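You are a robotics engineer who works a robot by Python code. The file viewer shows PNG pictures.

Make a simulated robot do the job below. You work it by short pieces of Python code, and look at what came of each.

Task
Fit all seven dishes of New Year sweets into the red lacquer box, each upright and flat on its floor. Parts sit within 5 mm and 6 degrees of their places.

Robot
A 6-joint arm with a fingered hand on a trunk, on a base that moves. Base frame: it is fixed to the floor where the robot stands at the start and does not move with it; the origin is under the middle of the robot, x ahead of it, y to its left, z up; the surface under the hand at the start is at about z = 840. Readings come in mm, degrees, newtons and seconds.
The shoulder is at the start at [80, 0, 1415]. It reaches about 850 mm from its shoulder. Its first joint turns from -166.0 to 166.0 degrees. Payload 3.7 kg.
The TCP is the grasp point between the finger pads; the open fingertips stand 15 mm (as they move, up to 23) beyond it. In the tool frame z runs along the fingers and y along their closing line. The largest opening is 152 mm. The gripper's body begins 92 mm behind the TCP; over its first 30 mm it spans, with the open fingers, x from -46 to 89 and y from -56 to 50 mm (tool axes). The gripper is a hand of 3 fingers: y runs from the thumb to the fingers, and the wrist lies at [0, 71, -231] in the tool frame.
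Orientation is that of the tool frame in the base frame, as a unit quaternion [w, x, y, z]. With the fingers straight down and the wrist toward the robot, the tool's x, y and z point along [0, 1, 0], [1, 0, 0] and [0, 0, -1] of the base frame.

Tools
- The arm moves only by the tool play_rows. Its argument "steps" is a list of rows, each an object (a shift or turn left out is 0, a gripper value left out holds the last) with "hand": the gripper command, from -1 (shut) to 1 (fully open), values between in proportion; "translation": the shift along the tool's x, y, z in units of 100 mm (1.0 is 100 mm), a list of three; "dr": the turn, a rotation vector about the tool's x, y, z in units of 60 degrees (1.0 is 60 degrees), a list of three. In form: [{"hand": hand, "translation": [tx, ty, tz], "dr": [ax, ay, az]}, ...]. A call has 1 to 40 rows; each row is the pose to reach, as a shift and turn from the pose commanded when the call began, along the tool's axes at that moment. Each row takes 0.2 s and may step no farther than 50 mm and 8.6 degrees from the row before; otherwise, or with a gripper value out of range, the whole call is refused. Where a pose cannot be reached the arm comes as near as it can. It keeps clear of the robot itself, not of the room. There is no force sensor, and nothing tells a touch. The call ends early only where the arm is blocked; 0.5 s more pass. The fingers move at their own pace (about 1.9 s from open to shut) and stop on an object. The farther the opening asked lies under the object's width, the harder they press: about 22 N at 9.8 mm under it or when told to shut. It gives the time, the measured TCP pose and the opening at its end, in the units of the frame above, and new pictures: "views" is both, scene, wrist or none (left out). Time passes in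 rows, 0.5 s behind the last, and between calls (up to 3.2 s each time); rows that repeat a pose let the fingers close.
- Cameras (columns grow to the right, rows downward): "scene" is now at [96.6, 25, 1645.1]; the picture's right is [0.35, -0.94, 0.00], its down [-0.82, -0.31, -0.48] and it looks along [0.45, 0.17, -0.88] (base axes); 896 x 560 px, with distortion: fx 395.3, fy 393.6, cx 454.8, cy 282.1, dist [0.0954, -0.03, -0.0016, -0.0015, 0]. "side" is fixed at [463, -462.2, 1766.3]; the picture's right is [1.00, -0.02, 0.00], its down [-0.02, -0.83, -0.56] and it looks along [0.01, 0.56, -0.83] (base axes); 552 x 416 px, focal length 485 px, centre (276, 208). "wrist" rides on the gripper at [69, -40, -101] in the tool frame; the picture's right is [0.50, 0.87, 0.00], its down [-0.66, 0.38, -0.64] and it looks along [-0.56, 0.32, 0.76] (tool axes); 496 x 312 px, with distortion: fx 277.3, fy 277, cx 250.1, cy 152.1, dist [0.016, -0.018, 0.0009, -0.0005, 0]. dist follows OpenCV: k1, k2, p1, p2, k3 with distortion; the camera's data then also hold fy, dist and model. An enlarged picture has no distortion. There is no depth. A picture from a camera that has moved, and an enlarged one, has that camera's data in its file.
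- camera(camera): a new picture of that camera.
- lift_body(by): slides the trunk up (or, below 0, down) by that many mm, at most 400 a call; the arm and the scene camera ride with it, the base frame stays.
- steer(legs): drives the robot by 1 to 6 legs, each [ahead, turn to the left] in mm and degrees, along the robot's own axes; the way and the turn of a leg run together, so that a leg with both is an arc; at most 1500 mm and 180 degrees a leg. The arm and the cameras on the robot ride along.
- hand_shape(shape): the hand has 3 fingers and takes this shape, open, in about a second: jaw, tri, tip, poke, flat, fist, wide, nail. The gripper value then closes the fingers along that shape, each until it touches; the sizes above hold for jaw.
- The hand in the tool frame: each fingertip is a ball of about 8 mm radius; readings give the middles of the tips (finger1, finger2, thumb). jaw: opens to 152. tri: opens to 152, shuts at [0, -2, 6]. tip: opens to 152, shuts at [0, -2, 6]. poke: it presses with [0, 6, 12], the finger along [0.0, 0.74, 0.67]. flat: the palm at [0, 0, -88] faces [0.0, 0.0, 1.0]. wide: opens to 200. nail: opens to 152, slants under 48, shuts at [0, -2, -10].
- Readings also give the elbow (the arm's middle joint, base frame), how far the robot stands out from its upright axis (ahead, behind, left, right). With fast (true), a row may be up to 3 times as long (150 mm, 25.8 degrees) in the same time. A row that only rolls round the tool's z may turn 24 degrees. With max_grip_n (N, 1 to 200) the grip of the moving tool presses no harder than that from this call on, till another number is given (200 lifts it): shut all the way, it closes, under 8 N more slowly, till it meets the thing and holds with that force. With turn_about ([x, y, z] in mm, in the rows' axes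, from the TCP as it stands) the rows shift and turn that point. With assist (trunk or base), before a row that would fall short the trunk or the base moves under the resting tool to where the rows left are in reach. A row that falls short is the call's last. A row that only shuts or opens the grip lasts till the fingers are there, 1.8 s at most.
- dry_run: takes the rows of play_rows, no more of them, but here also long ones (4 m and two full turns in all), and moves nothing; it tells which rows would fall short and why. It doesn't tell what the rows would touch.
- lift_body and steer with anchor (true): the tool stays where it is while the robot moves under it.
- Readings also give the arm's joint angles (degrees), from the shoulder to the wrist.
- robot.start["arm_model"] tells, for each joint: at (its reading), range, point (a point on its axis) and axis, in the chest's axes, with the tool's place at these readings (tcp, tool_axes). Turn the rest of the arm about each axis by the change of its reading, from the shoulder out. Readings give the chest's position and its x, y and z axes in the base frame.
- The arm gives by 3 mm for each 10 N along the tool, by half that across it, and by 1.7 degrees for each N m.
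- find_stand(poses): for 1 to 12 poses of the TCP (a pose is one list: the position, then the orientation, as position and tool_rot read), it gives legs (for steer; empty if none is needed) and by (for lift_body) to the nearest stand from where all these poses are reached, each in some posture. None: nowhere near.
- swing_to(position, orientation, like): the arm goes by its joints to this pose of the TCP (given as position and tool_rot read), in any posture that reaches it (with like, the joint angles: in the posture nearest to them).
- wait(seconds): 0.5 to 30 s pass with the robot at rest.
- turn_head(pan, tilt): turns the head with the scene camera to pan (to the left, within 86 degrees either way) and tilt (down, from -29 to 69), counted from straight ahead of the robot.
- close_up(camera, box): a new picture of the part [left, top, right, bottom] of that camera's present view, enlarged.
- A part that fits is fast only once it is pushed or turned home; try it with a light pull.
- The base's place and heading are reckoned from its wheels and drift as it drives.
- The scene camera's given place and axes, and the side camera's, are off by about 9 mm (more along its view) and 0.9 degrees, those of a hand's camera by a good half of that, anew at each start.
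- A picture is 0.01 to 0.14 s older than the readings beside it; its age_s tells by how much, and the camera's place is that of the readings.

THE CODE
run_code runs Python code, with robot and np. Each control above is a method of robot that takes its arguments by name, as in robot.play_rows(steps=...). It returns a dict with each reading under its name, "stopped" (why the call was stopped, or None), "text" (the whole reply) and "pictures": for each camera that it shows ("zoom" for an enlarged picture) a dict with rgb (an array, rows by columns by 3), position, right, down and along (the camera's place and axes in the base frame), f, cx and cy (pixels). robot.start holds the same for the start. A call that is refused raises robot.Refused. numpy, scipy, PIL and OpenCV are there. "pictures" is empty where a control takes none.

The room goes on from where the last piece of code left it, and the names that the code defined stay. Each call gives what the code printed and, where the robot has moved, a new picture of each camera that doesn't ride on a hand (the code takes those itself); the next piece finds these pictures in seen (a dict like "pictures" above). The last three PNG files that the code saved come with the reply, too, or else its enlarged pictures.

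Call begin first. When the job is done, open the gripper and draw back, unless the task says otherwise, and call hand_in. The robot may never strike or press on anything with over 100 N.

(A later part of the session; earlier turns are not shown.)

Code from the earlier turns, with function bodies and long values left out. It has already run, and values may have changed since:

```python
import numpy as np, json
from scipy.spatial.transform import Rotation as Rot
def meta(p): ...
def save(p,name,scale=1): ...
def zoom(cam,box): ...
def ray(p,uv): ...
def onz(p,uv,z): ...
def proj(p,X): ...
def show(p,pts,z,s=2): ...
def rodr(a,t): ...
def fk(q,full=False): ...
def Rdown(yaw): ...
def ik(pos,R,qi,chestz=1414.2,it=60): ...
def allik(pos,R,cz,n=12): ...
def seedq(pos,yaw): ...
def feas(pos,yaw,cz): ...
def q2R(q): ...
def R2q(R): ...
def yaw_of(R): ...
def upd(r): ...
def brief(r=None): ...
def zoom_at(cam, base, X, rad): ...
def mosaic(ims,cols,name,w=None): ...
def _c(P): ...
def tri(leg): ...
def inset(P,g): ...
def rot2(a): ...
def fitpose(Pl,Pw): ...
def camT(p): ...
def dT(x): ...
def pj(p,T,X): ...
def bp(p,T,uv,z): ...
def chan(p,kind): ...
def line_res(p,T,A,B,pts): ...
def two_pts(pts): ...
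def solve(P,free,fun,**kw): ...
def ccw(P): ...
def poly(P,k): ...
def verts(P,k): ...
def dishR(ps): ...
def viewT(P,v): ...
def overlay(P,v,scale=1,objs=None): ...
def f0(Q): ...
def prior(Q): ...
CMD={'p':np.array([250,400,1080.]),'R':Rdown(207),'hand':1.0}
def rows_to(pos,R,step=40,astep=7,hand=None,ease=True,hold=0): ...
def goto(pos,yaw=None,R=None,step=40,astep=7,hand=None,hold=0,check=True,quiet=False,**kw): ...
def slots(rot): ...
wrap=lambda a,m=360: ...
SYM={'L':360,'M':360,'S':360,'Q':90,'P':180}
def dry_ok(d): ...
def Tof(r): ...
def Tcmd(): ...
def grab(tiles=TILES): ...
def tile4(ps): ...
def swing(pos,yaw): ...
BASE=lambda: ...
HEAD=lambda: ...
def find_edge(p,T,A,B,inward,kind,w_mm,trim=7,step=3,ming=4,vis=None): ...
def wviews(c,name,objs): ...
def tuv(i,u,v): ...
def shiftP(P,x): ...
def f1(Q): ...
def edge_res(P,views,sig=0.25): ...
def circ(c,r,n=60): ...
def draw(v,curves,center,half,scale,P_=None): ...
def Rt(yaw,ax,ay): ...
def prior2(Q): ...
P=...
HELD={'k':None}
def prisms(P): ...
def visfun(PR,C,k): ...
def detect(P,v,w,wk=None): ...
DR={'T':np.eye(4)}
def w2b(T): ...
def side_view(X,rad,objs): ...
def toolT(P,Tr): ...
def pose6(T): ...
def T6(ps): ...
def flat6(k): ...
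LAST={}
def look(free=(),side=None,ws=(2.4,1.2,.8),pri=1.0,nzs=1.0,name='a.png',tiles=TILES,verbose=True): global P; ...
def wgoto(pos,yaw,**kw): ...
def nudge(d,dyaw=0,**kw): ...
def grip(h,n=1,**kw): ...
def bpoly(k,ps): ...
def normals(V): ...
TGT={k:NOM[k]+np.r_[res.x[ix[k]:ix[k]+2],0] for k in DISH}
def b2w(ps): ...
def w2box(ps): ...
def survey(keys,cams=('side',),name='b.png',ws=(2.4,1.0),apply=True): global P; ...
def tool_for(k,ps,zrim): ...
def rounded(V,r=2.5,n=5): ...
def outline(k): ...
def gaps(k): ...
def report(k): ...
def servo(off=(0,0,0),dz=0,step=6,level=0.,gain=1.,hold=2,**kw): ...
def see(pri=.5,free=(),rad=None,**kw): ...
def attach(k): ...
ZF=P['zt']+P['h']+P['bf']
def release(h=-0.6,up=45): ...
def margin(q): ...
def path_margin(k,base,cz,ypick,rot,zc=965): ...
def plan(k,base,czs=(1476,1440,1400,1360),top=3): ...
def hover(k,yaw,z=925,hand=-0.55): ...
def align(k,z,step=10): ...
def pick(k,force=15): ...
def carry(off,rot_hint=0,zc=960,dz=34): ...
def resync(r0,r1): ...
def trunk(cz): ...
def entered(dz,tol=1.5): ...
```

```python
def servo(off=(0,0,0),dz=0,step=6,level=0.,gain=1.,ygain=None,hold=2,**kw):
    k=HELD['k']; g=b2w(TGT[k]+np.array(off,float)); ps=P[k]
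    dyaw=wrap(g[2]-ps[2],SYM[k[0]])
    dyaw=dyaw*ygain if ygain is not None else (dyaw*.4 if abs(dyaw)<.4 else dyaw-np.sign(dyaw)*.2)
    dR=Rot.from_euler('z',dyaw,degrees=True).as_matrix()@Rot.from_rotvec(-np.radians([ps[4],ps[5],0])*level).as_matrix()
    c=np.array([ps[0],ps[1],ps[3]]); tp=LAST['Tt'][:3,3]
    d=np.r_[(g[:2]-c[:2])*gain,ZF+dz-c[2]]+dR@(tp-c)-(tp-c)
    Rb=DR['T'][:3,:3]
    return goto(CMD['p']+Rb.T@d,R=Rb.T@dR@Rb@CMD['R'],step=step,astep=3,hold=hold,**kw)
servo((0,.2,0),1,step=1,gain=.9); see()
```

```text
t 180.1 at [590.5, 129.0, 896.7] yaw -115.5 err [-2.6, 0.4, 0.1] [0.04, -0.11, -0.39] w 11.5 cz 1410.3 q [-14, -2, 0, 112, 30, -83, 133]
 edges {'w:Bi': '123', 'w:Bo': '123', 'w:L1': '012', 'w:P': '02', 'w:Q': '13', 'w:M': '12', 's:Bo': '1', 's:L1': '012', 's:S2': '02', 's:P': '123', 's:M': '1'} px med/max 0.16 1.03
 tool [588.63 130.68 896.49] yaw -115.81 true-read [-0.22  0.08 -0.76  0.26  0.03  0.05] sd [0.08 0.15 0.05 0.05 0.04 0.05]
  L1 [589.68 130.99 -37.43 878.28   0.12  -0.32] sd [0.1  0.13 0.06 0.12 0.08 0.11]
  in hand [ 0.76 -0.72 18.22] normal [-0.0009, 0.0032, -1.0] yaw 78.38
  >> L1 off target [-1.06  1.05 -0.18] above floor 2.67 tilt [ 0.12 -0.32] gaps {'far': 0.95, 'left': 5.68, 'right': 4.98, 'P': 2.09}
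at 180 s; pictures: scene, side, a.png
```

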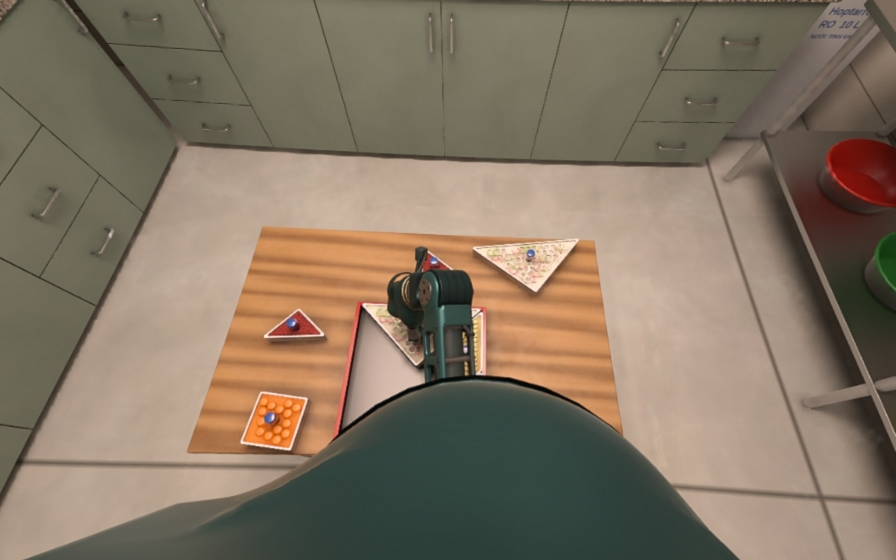

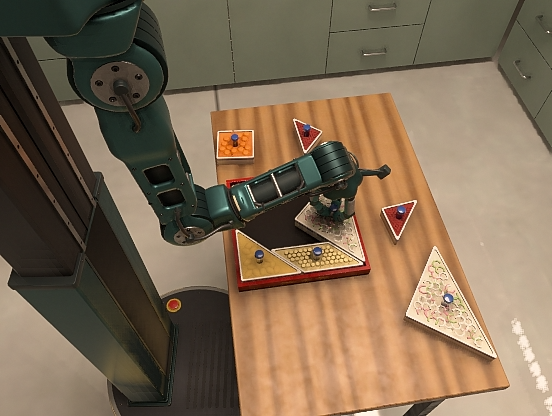

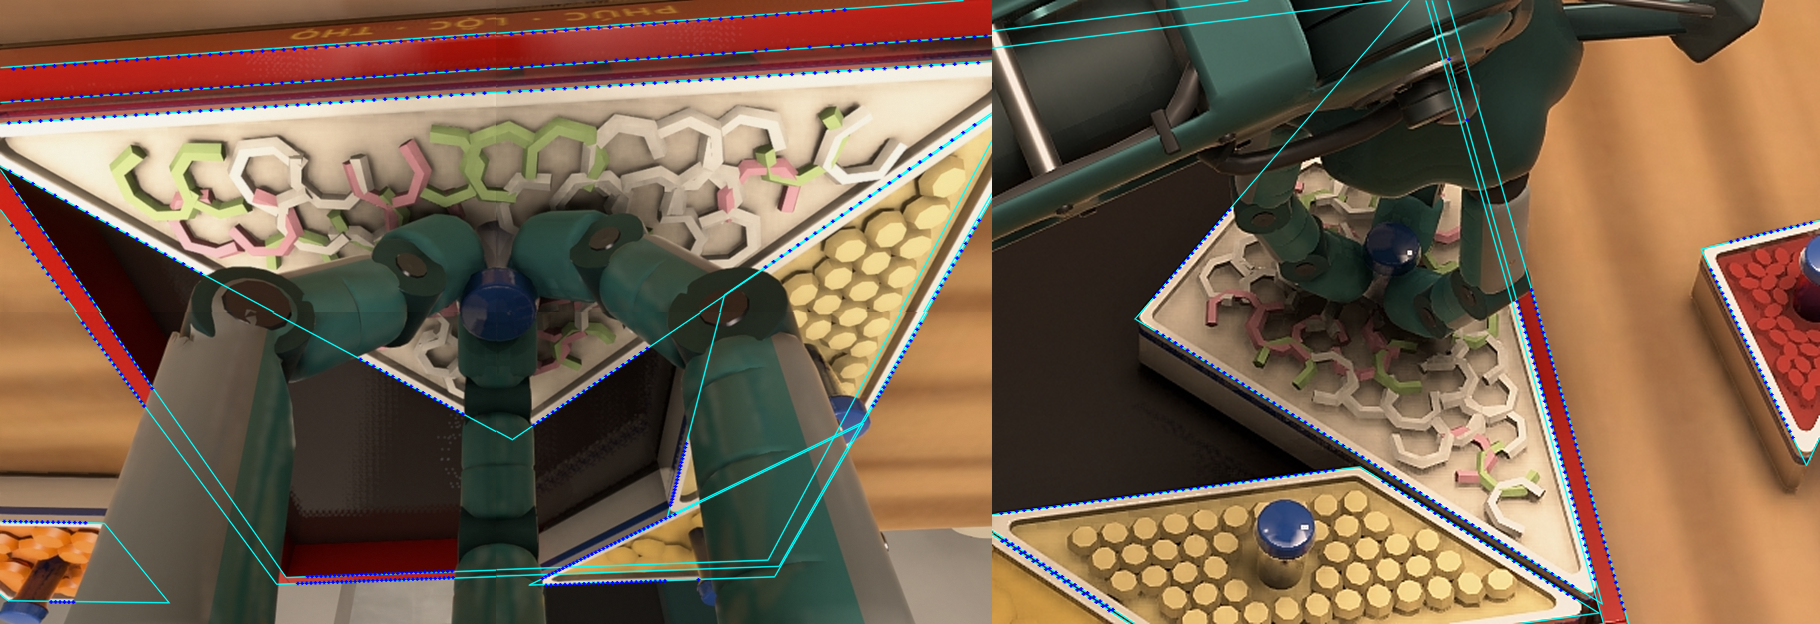

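```python
servo((0,0,0),0.4,step=1,gain=.85); see()
```

```text
t 182.4 at [591.5, 128.2, 894.4] yaw -115.4 err [-2.5, 1.0, -0.5] [-0.05, 0.03, -0.01] w 11.6 cz 1410.4 q [-13, -2, 0, 112, 30, -83, 132]
 edges {'w:Bi': '123', 'w:Bo': '123', 'w:L1': '012', 'w:P': '012', 'w:Q': '13', 'w:M': '12', 's:Bo': '1', 's:L1': '012', 's:S2': '02', 's:P': '123', 's:M': '1'} px med/max 0.11 2.14
 tool [589.57 129.94 893.73] yaw -115.75 true-read [ 0.9   0.07  1.11  0.01 -0.   -0.29] sd [0.07 0.14 0.05 0.05 0.03 0.05]
  L1 [590.52 130.11 -37.53 875.83   0.04   0.01] sd [0.07 0.1  0.05 0.08 0.07 0.08]
  in hand [ 0.73 -0.55 17.9 ] normal [0.0032, -0.0002, -1.0] yaw 78.22
  >> L1 off target [-0.35  0.06 -0.28] above floor 0.22 tilt [0.04 0.01] gaps {'far': 0.15, 'left': 6.75, 'right': 3.91, 'P': 1.6}
at 182 s; pictures: scene, side, a.png
```

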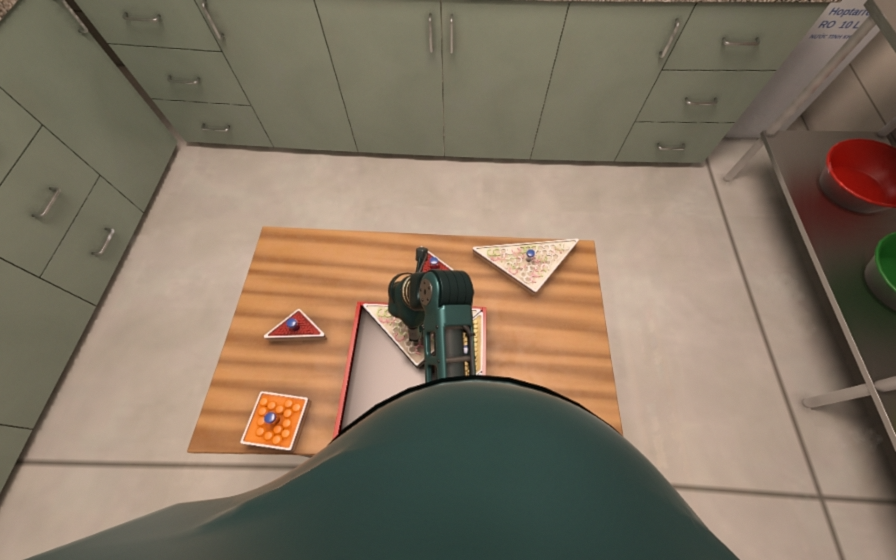

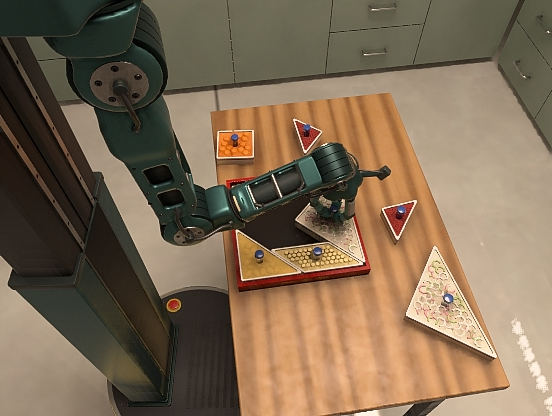

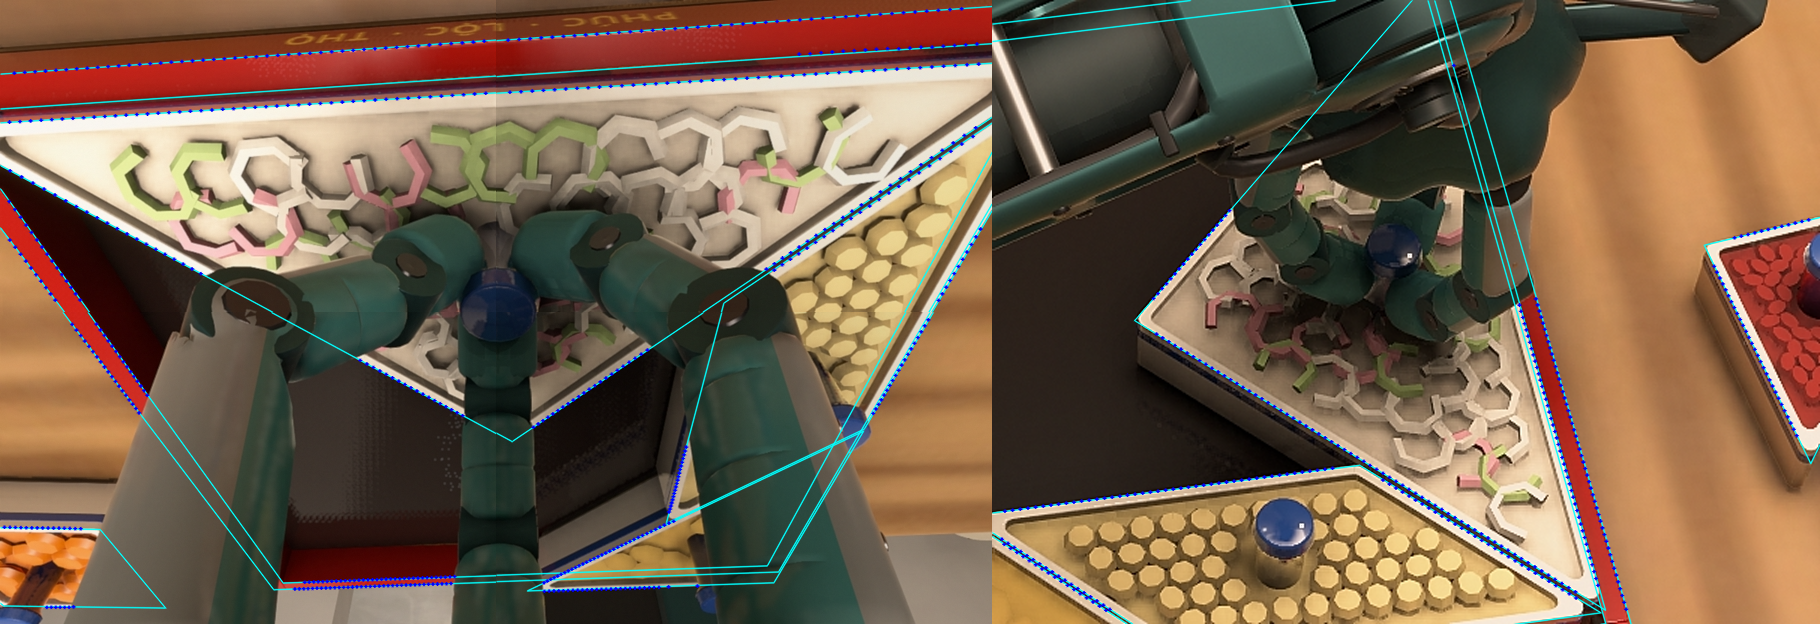

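```python
nudge([.6,-.1,0],.25,hold=2); see(name=None)
release()
look(free=['L1','P'],side=[([*P['L1'][:2],880],125)]); report('L1'); report('P')
```

```text
t 184.2 at [592.1, 128.1, 894.4] yaw -115.2 err [-2.4, 1.4, -1.0] [0.01, -0.22, -0.24] w 11.6 cz 1410.3 q [-13, -1, 0, 111, 30, -83, 132]
 edges {'w:Bi': '23', 'w:Bo': '123', 'w:L1': '012', 'w:P': '012', 'w:Q': '13', 'w:M': '12', 's:Bo': '1', 's:L1': '012', 's:S2': '02', 's:P': '123', 's:M': '1'} px med/max 0.09 0.92
 tool [590.57 130.18 893.67] yaw -115.35 true-read [ 0.16  0.76 -0.85  0.07  0.01  0.05] sd [0.06 0.14 0.05 0.05 0.03 0.04]
  L1 [591.5  130.28 -37.26 875.79   0.08   0.05] sd [0.07 0.1  0.05 0.08 0.07 0.07]
  in hand [ 0.73 -0.46 17.88] normal [0.0049, -0.0007, -1.0] yaw 78.09
  >> L1 off target [ 0.64  0.11 -0.01] above floor 0.18 tilt [0.08 0.05] gaps {'far': -0.24, 'left': 6.49, 'right': 4.16, 'P': 2.74}
grip -0.6 w 30.8 [[19.5, 12.4, 6.5], [-20.5, 12.6, 5.4], [-0.3, -23.0, 5.8]] [589.9, 127.3, 892.5] None
t 187.3 at [592.1, 128.1, 939.4] yaw -115.2 err [-4.3, -0.3, -0.9] [-0.05, 0.03, -0.24] w 30.8 cz 1410.2 q [-13, 1, 0, 119, 30, -92, 137]
 edges {'w:Bi': '23', 'w:Bo': '0123', 'w:L1': '012', 'w:P': '0123', 'w:Q': '12', 'w:M': '12', 's:Bo': '1', 's:L1': '012', 's:S2': '02', 's:P': '123', 's:M': '1'} px med/max 0.15 0.66
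 tool [589.87 129.28 936.94] yaw -115.33 true-read [-0.66  0.63 -1.38  0.09  0.1   0.09] sd [0.08 0.14 0.08 0.04 0.03 0.03]
  L1 [591.47 130.38 -37.21] sd [0.07 0.1  0.04]
  P [ 548.48   25.83 -172.29] sd [0.14 0.09 0.06]
  >> L1 off target [0.62 0.21 0.04] above floor 0.00 tilt [0. 0.] gaps {'far': -0.32, 'left': 6.39, 'right': 4.27, 'P': 2.82}
  >> P off target [-0.12 -0.52 -0.04] above floor 0.00 tilt [0. 0.] gaps {'far': 6.56, 'right': -0.18, 'L1': 2.82, 'M': 0.99}
at 187 s; pictures: scene, side, a.png
```

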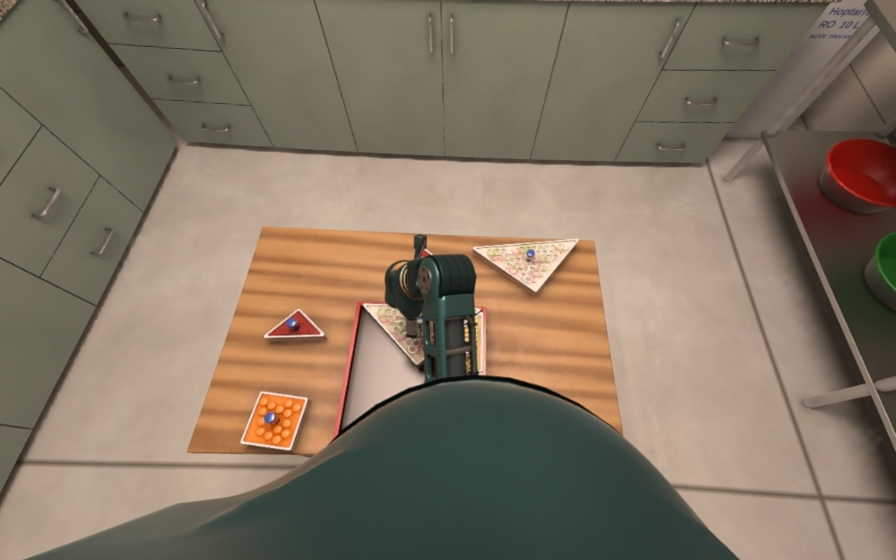

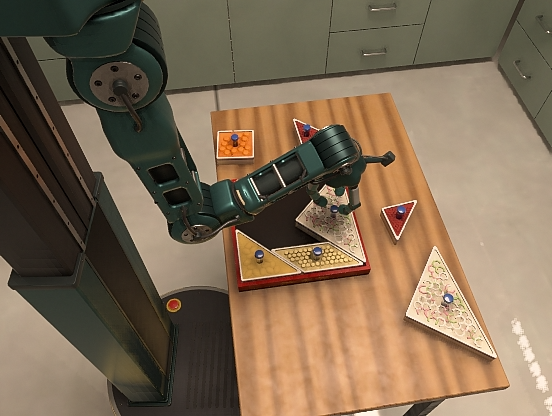

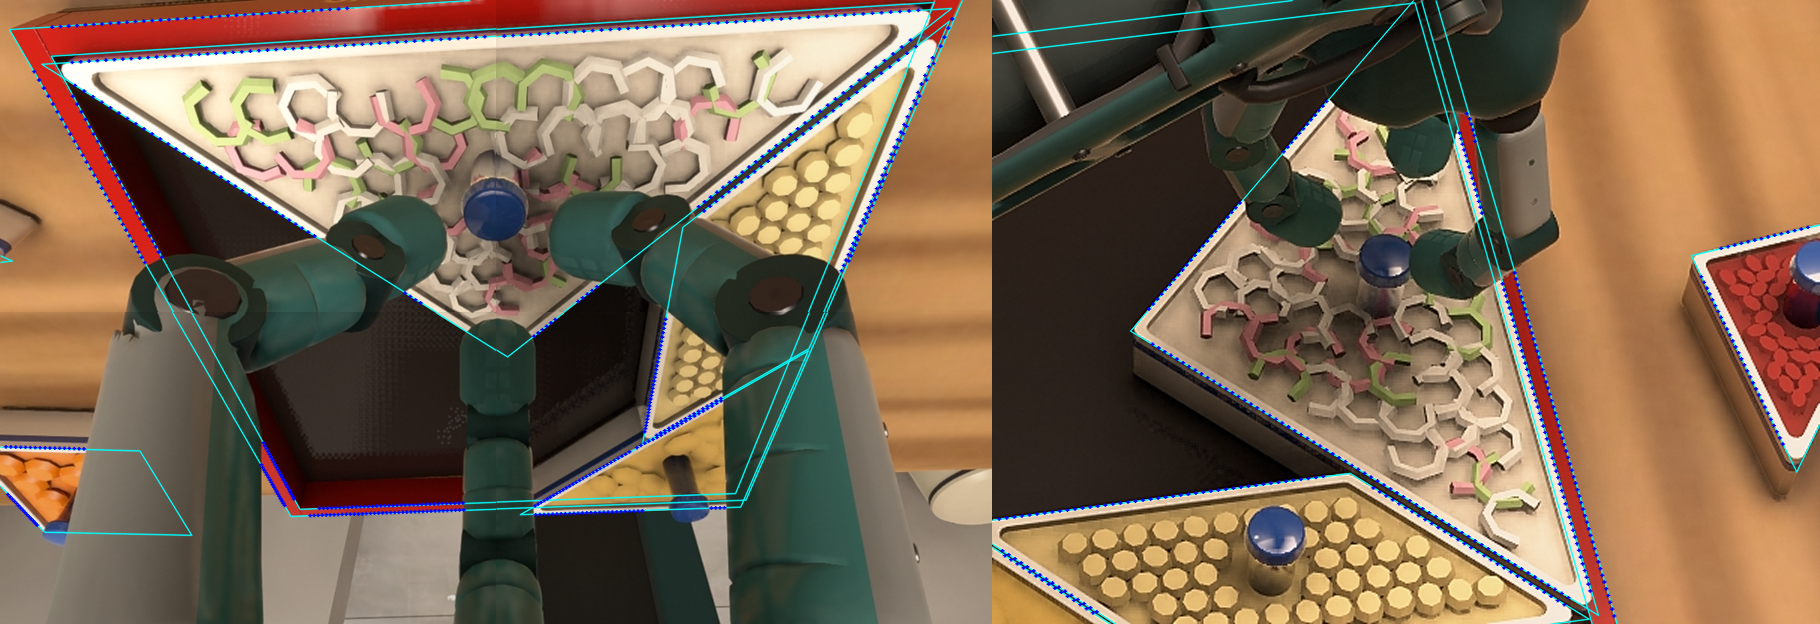

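```python
trunk(1475)
hover('L2',-160)
```

```text
trunk [202.0, -0.9, 1474.3] err [-3.38 -0.52 -3.09] None
t 191.6 at [796.4, -78.9, 950.6] yaw -160.0 err [-3.2, -0.3, -2.7] [0.03, -0.16, -0.05] w 34.5 cz 1474.3 q [13, 28, 0, 67, 24, -62, 142]
t 194.1 at [796.4, -78.9, 925.6] yaw -160.0 err [-4.4, -0.4, -1.3] [0.06, -0.32, 0.11] w 34.5 cz 1474.3 q [13, 28, 0, 61, 25, -57, 139]
 edges {'w:L2': '012', 'w:Bo': '01', 'w:L1': '01', 'w:S2': '01', 'w:P': '0123', 'w:M': '01', 's:L2': '012'} px med/max 0.10 0.67
 tool [794.29 -78.8  924.58] yaw -159.93 true-read [ 0.86 -1.03  0.45  0.11 -0.18  0.04] sd [0.13 0.19 0.15 0.06 0.04 0.03]
  L2 [797.46 -78.31 -29.29] sd [0.1  0.14 0.06]
moved [-0.08 -0.    0.01] knob - tool [3.17 0.49]
at 194 s; pictures: scene, side, a.png
```

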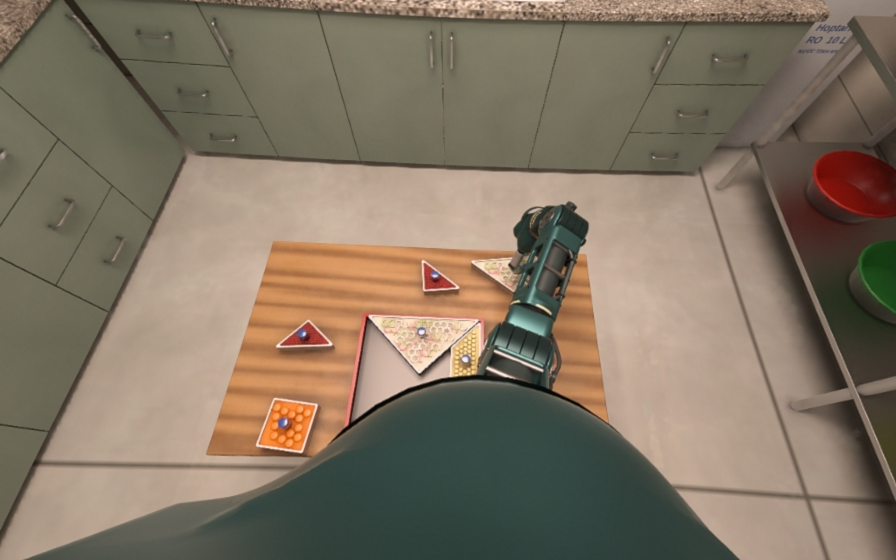

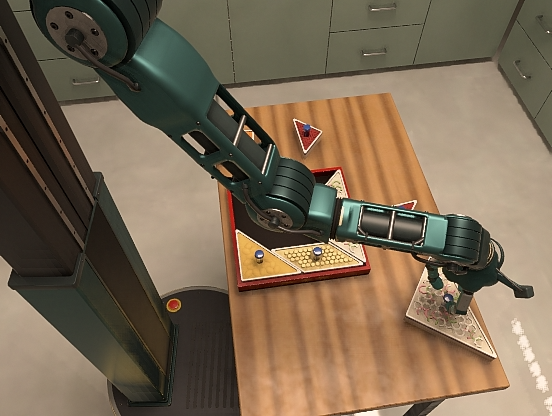

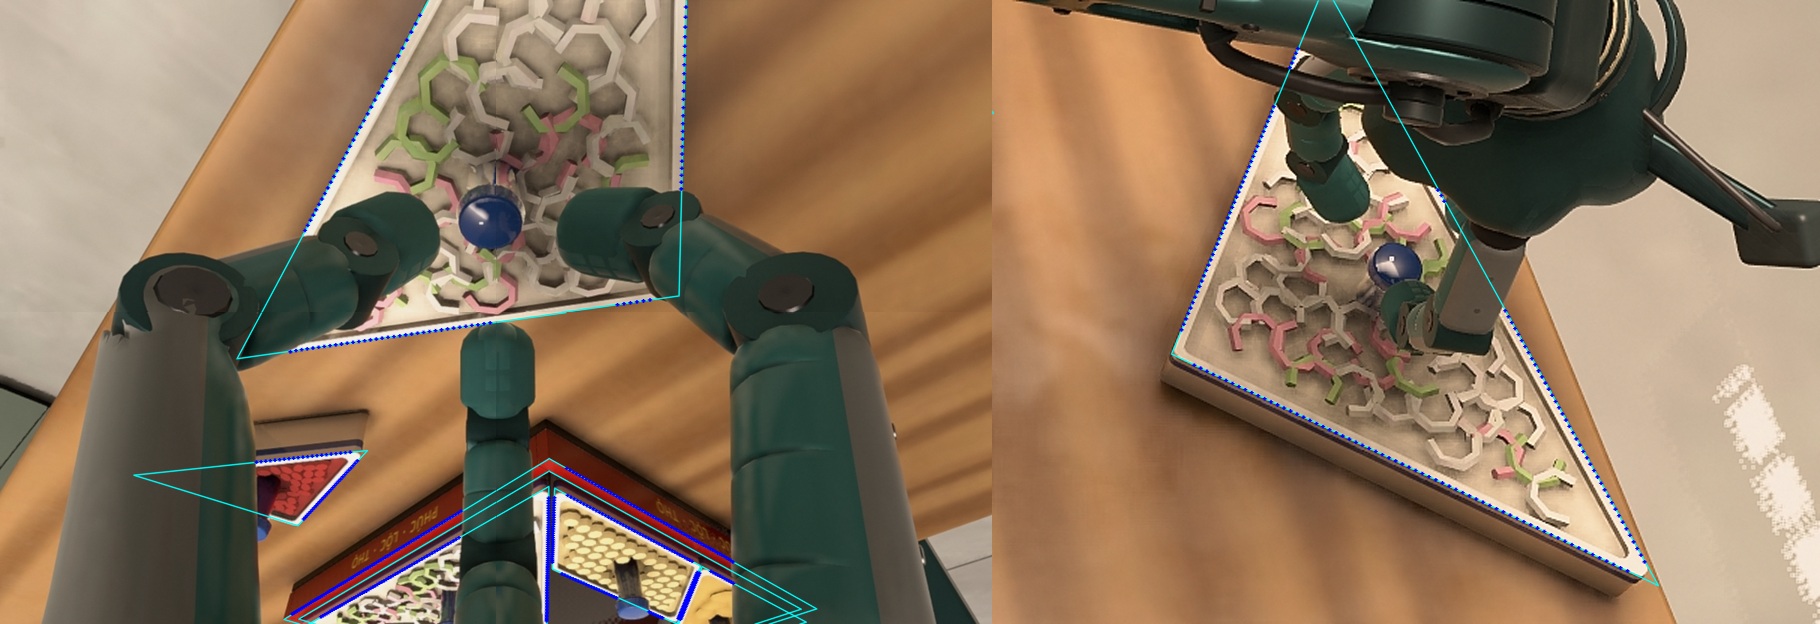

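```python
CMD['p']=CMD['p']+[-3,-.2,-1.3]
pick('L2',force=20)
```

```text
t 196.1 at [796.0, -78.8, 886.6] yaw -160.0 err [-0.2, -0.5, 1.9] [0.06, -0.32, 0.11] w 34.5 cz 1474.3 q [13, 31, 0, 48, 28, -48, 134]
at knob: error [-0.63  0.4  -1.12] moved [ 0.01 -0.1   0.03]
t 196.6 at [795.4, -78.4, 885.4] yaw -160.0 err [-0.8, -0.8, 3.0] [0.06, -0.32, 0.11] w 34.5 cz 1474.3 q [13, 31, 0, 48, 28, -47, 133]
grip -0.7 w 22.2 [[15.6, 9.1, 5.5], [-15.1, 8.8, 5.4], [-0.2, -17.8, 6.3]] [794.5, -79.1, 888.3] None
grip -1 w 11.1 [[11.6, 6.8, 6.3], [-10.3, 6.9, 5.2], [0.6, -12.3, 5.8]] [794.6, -79.1, 888.1] None
t 201.8 at [795.4, -78.4, 905.4] yaw -160.0 err [-0.4, -1.3, 1.7] [0.06, -0.32, 0.11] w 11.1 cz 1473.6 q [13, 30, 0, 56, 26, -53, 137]
 edges {'w:L2': '012', 'w:Bo': '01', 'w:L1': '01', 'w:S2': '01', 'w:P': '0123', 'w:M': '1', 's:L2': '012'} px med/max 0.12 0.67
 tool [796.88 -78.57 907.7 ] yaw -159.89 true-read [ 0.96  1.41  1.12  0.16 -0.13  0.08] sd [0.17 0.3  0.34 0.08 0.06 0.07]
  L2 [796.81 -79.03 -28.95 889.52   0.63   0.35] sd [0.16 0.22 0.1  0.34 0.13 0.22]
  in hand [ 0.39  0.36 18.18] normal [0.0128, -0.0098, -0.9999] yaw 130.95
at 202 s; pictures: scene, side, a.png
```

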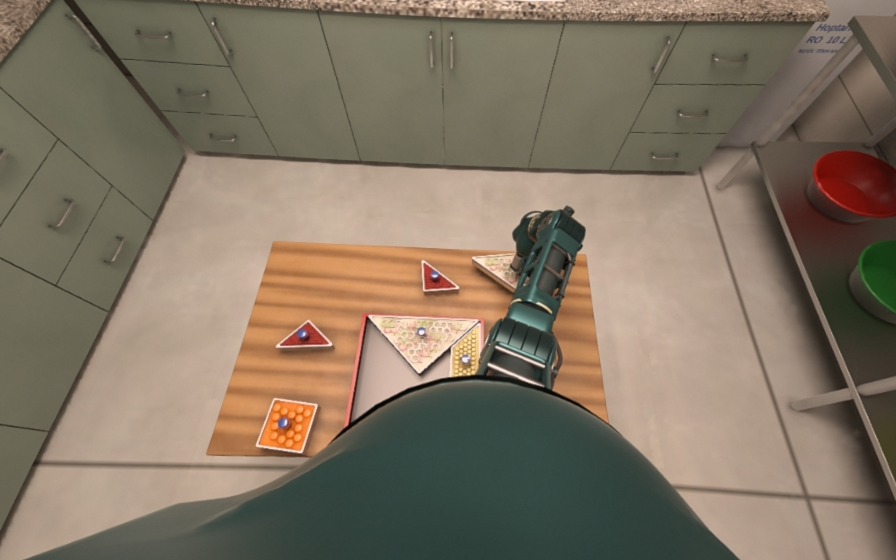

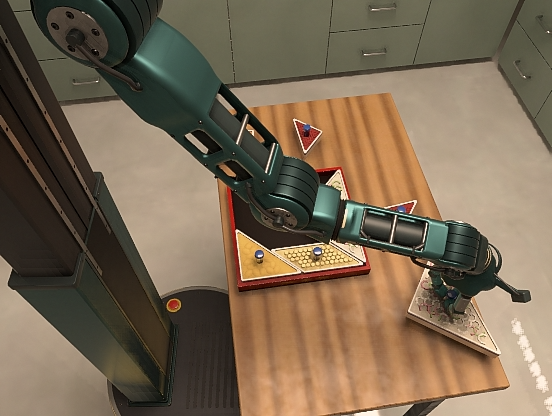

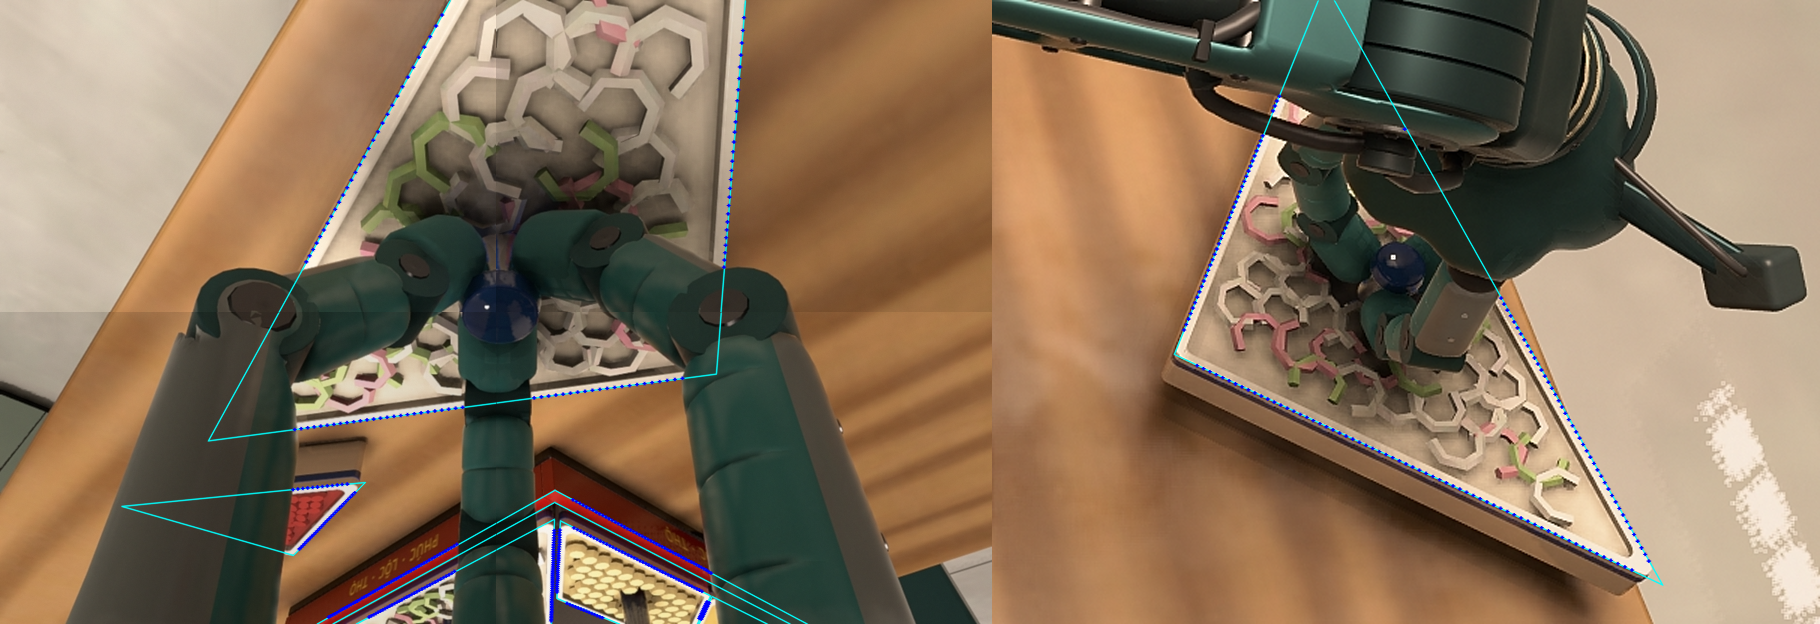

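```python
carry((-4.2,-2,0),82,zc=963)
servo((-4.2,-2,0),29,level=.8); see()
```

```text
t 204.3 at [795.4, -78.4, 963.0] yaw -160.0 err [2.8, -0.4, 0.4] [-0.12, 0.23, 0.04] w 11.1 cz 1473.6 q [13, 29, 0, 69, 22, -65, 144]
turn 81.69432477172674 to yaw -78.199487486257
t 209.4 at [488.5, 203.3, 963.6] yaw -78.2 err [-2.3, 0.1, 0.9] [-0.35, 0.08, -0.44] w 11.3 cz 1473.6 q [-32, -6, 0, 117, 37, -95, 119]
t 211.5 at [488.5, 203.3, 928.4] yaw -78.2 err [-0.8, 0.7, -0.1] [-0.43, -0.27, 0.13] w 11.3 cz 1473.6 q [-32, -6, 0, 110, 37, -88, 114]
 edges {'w:Bo': '23', 'w:L2': '012', 'w:Q': '01', 'w:L1': '0', 'w:P': '02', 'w:Bi': '3', 'w:M': '12', 's:Bi': '3', 's:Bo': '13', 's:L1': '012', 's:L2': '012', 's:S1': '2'} px med/max 0.15 1.27
 tool [489.34 205.03 927.78] yaw -78.08 true-read [-0.78  0.01  0.92  0.08  0.3   0.06] sd [0.22 0.16 0.11 0.05 0.06 0.04]
  L2 [489.54 204.77  53.01 909.94  -0.55   0.49] sd [0.18 0.15 0.08 0.16 0.15 0.09]
  in hand [ 0.17  0.22 17.84] normal [0.0087, -0.0037, -1.0] yaw 131.09
  >> L2 off target [-4.15 -1.13  0.26] above floor 34.33 tilt [-0.55  0.49] gaps {'far': 8.57, 'near': 2.1, 'left': 1.15, 'L1': 4.14}
t 212.5 at [488.4, 202.3, 923.1] yaw -78.3 err [-0.0, 0.1, -0.5] [-0.28, -0.05, -0.1] w 11.3 cz 1473.6 q [-31, -7, 0, 109, 37, -87, 113]
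 edges {'w:Bi': '23', 'w:Bo': '23', 'w:L2': '012', 'w:Q': '01', 'w:L1': '0', 'w:P': '023', 'w:M': '012', 's:Bi': '3', 's:Bo': '13', 's:L1': '012', 's:L2': '012'} px med/max 0.14 1.85
 tool [489.49 203.99 921.99] yaw -78.32 true-read [ 0.84  1.46 -0.91 -0.01  0.18  0.18] sd [0.15 0.09 0.1  0.04 0.05 0.03]
  L2 [489.9  203.9   52.72 904.04  -0.17   0.18] sd [0.13 0.09 0.08 0.13 0.13 0.09]
  in hand [ 0.27  0.24 17.95] normal [0.0096, -0.0059, -0.9999] yaw 131.04
  >> L2 off target [-3.91 -2.05 -0.02] above floor 28.43 tilt [-0.17  0.18] gaps {'far': 8.0, 'near': 2.66, 'left': 2.45, 'L1': 3.39}
at 213 s; pictures: scene, side, a.png
```

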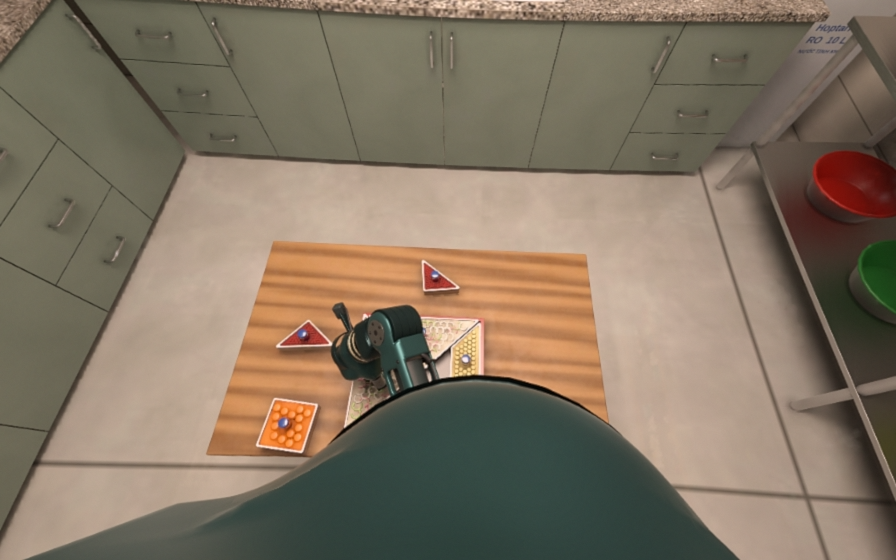

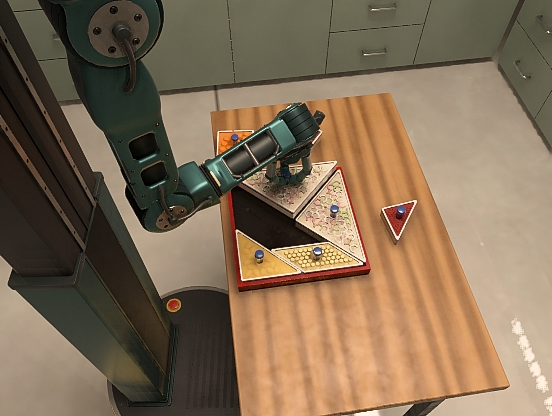

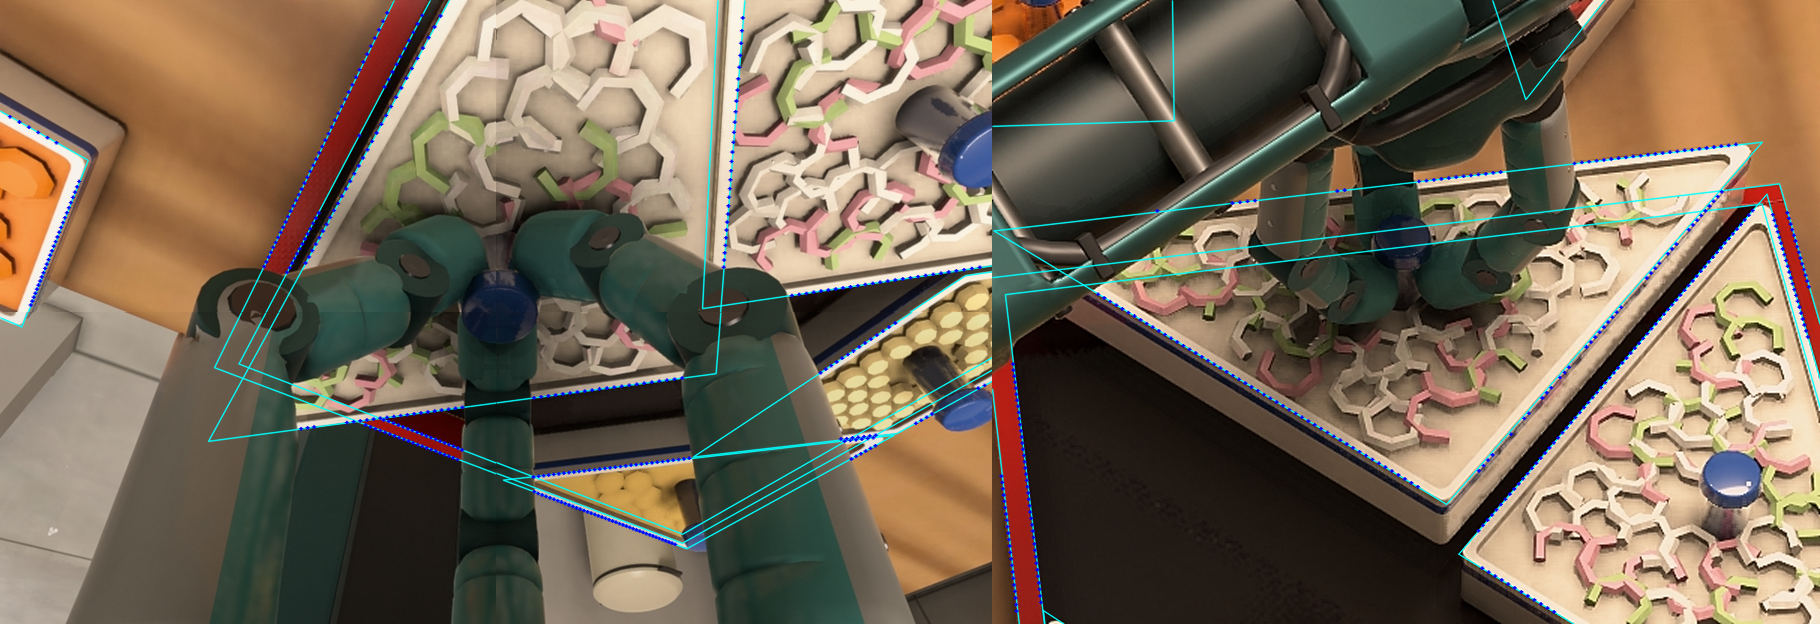

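```python
servo((-4,-2,0),19,step=4,gain=.6); see(name=None); entered(19,2)
assert min(gaps('L2').values())>1
servo((-3.5,-1.8,0),12,step=3,gain=.6); see(name=None); entered(12,2)
servo((-1.5,-.8,0),2.5,step=3,gain=.8); see(); entered(2.5,2)
```

```text
t 214.2 at [488.4, 202.3, 913.6] yaw -78.3 err [1.4, 1.7, -0.3] [-0.28, -0.05, -0.11] w 11.3 cz 1473.6 q [-31, -7, 0, 108, 37, -86, 112]
 edges {'w:Bi': '23', 'w:Bo': '23', 'w:L2': '012', 'w:Q': '0', 'w:L1': '0', 'w:P': '23', 'w:M': '012', 's:Bi': '3', 's:Bo': '13', 's:L1': '012', 's:L2': '012'} px med/max 0.14 1.98
 tool [490.13 204.6  913.99] yaw -78.32 true-read [-0.43  0.39  1.23 -0.02  0.12  0.18] sd [0.15 0.08 0.15 0.05 0.04 0.04]
  L2 [490.46 204.52  52.73 896.06  -0.24   0.3 ] sd [0.13 0.08 0.08 0.13 0.12 0.1 ]
  in hand [ 0.21  0.2  17.93] normal [0.0119, -0.0061, -0.9999] yaw 131.05
  >> L2 off target [-3.27 -1.51 -0.02] above floor 20.45 tilt [-0.24  0.3 ] gaps {'far': 7.4, 'near': 3.26, 'left': 1.93, 'L1': 3.34}
t 215.9 at [488.3, 202.1, 905.2] yaw -78.3 err [0.7, 0.8, 0.2] [-0.28, -0.05, -0.12] w 11.3 cz 1473.6 q [-31, -7, 0, 106, 38, -84, 110]
 edges {'w:Bi': '23', 'w:Bo': '23', 'w:L2': '012', 'w:Q': '0', 'w:L1': '0', 'w:P': '23', 'w:M': '012', 's:Bi': '3', 's:Bo': '13', 's:L1': '012', 's:L2': '012'} px med/max 0.12 0.41
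 tool [488.99 203.51 903.66] yaw -78.33 true-read [0.62 1.48 0.13 0.06 0.16 0.07] sd [0.14 0.06 0.12 0.04 0.04 0.04]
  L2 [489.39 203.46  52.71 885.74  -0.17   0.28] sd [0.12 0.07 0.07 0.11 0.12 0.08]
  in hand [ 0.26  0.19 17.92] normal [0.0118, -0.0056, -0.9999] yaw 131.04
  >> L2 off target [-4.48 -2.42 -0.04] above floor 10.13 tilt [-0.17  0.28] gaps {'far': 8.59, 'near': 2.07, 'left': 2.79, 'L1': 3.53}
t 217.6 at [490.5, 203.7, 897.5] yaw -78.3 err [0.7, -0.4, -0.9] [-0.28, -0.05, -0.14] w 11.3 cz 1473.6 q [-31, -7, 0, 104, 38, -83, 109]
 edges {'w:Bi': '23', 'w:Bo': '23', 'w:L2': '012', 'w:Q': '0', 'w:L1': '0', 'w:P': '23', 'w:M': '012', 's:Bi': '3', 's:Bo': '13', 's:L1': '012', 's:L2': '012', 's:M': '1'} px med/max 0.12 0.38
 tool [491.92 204.35 896.75] yaw -78.35 true-read [ 1.17 -0.59 -0.01  0.04  0.11  0.18] sd [0.14 0.06 0.12 0.04 0.04 0.04]
  L2 [492.34 204.3   52.72 878.88  -0.13   0.18] sd [0.13 0.08 0.07 0.11 0.12 0.08]
  in hand [ 0.28  0.19 17.86] normal [0.01, -0.0055, -0.9999] yaw 131.08
  >> L2 off target [-1.44 -1.98 -0.03] above floor 3.28 tilt [-0.13  0.18] gaps {'far': 5.52, 'near': 5.13, 'left': 2.36, 'L1': 1.7}
at 218 s; pictures: scene, side, a.png
```

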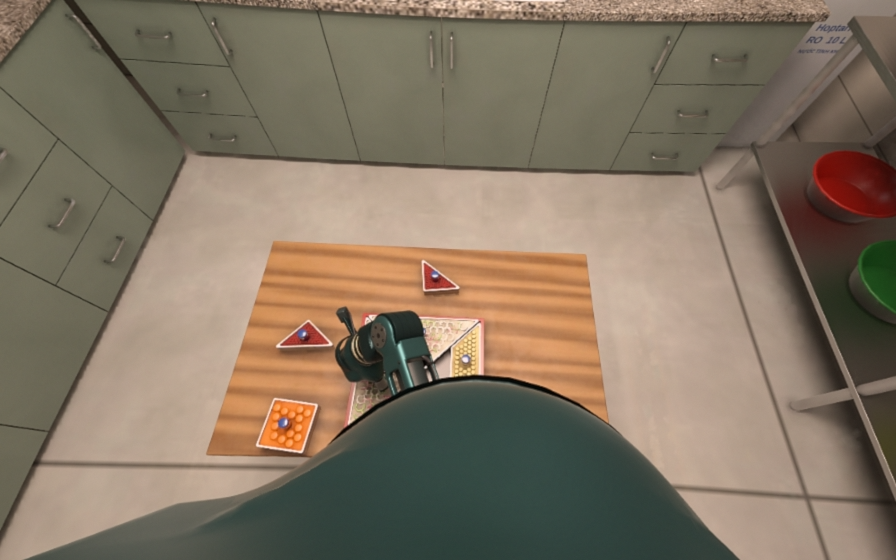

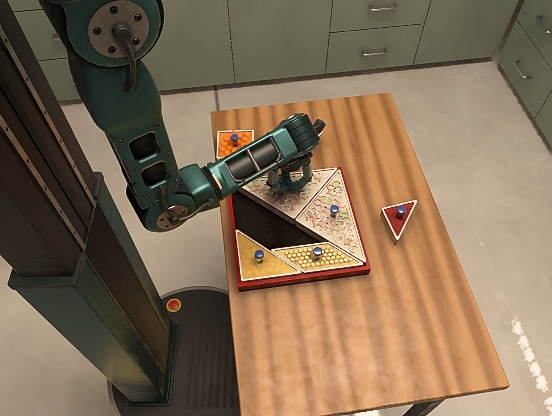

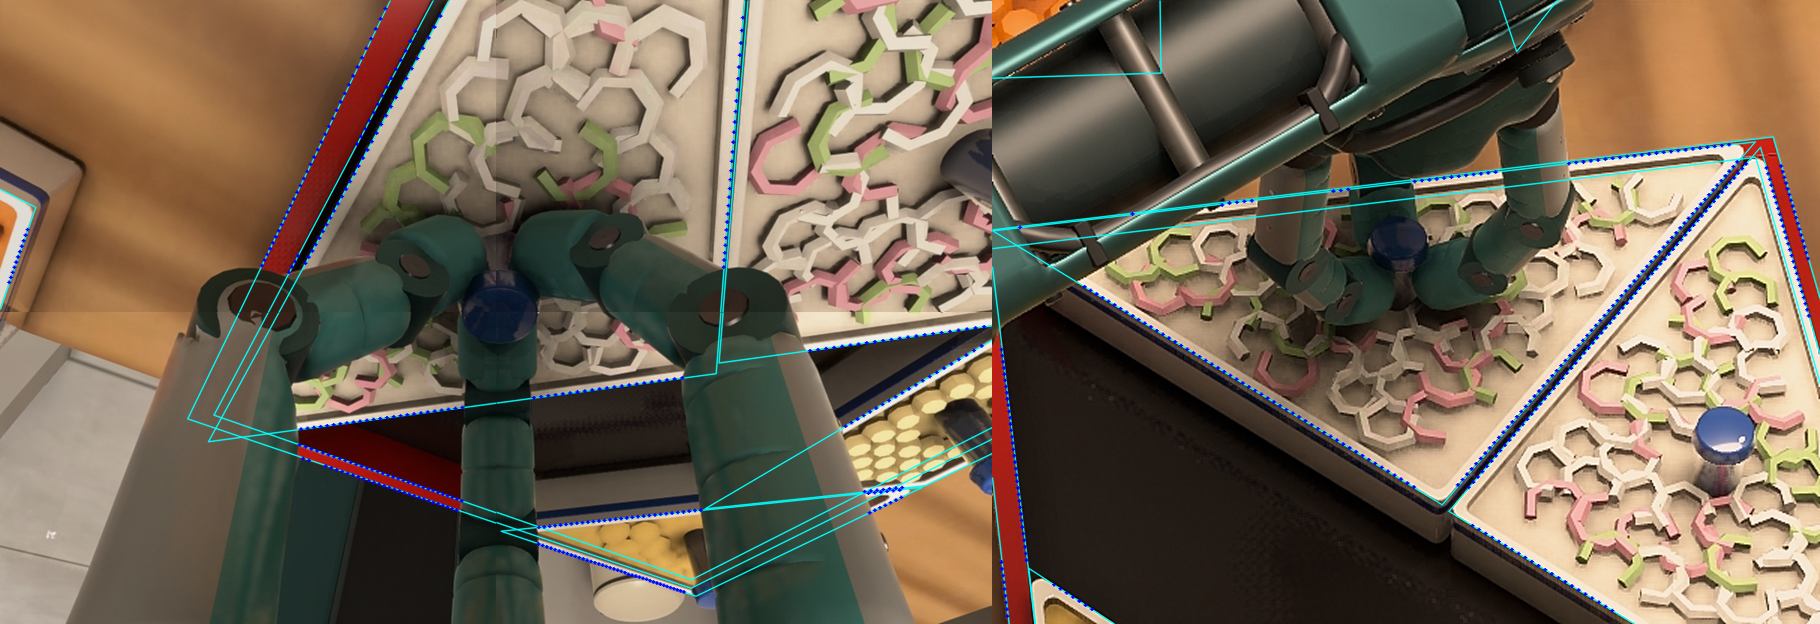

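```python
servo((0,0,0),0.5,step=1,gain=.85); see()
```

```text
t 219.5 at [491.4, 205.6, 894.8] yaw -78.3 err [0.8, 0.3, -0.2] [-0.28, -0.05, -0.15] w 11.3 cz 1473.6 q [-31, -6, 0, 103, 38, -82, 109]
 edges {'w:Bo': '23', 'w:L2': '012', 'w:Q': '0', 'w:L1': '02', 'w:Bi': '3', 'w:P': '23', 'w:M': '012', 's:Bi': '3', 's:Bo': '13', 's:L1': '012', 's:L2': '012', 's:M': '1'} px med/max 0.15 0.69
 tool [492.34 207.32 893.84] yaw -78.27 true-read [-0.82  1.51  0.64  0.05  0.11  0.2 ] sd [0.09 0.08 0.12 0.04 0.04 0.04]
  L2 [492.93 207.17  52.82 875.89  -0.36   0.19] sd [0.09 0.08 0.07 0.1  0.12 0.08]
  in hand [ 0.42  0.31 17.95] normal [0.0114, -0.0079, -0.9999] yaw 131.09
  >> L2 off target [-0.47  0.78  0.07] above floor 0.28 tilt [-0.36  0.19] gaps {'far': 4.63, 'near': 6.02, 'left': -0.42, 'L1': 3.02}
at 220 s; pictures: scene, side, a.png
```

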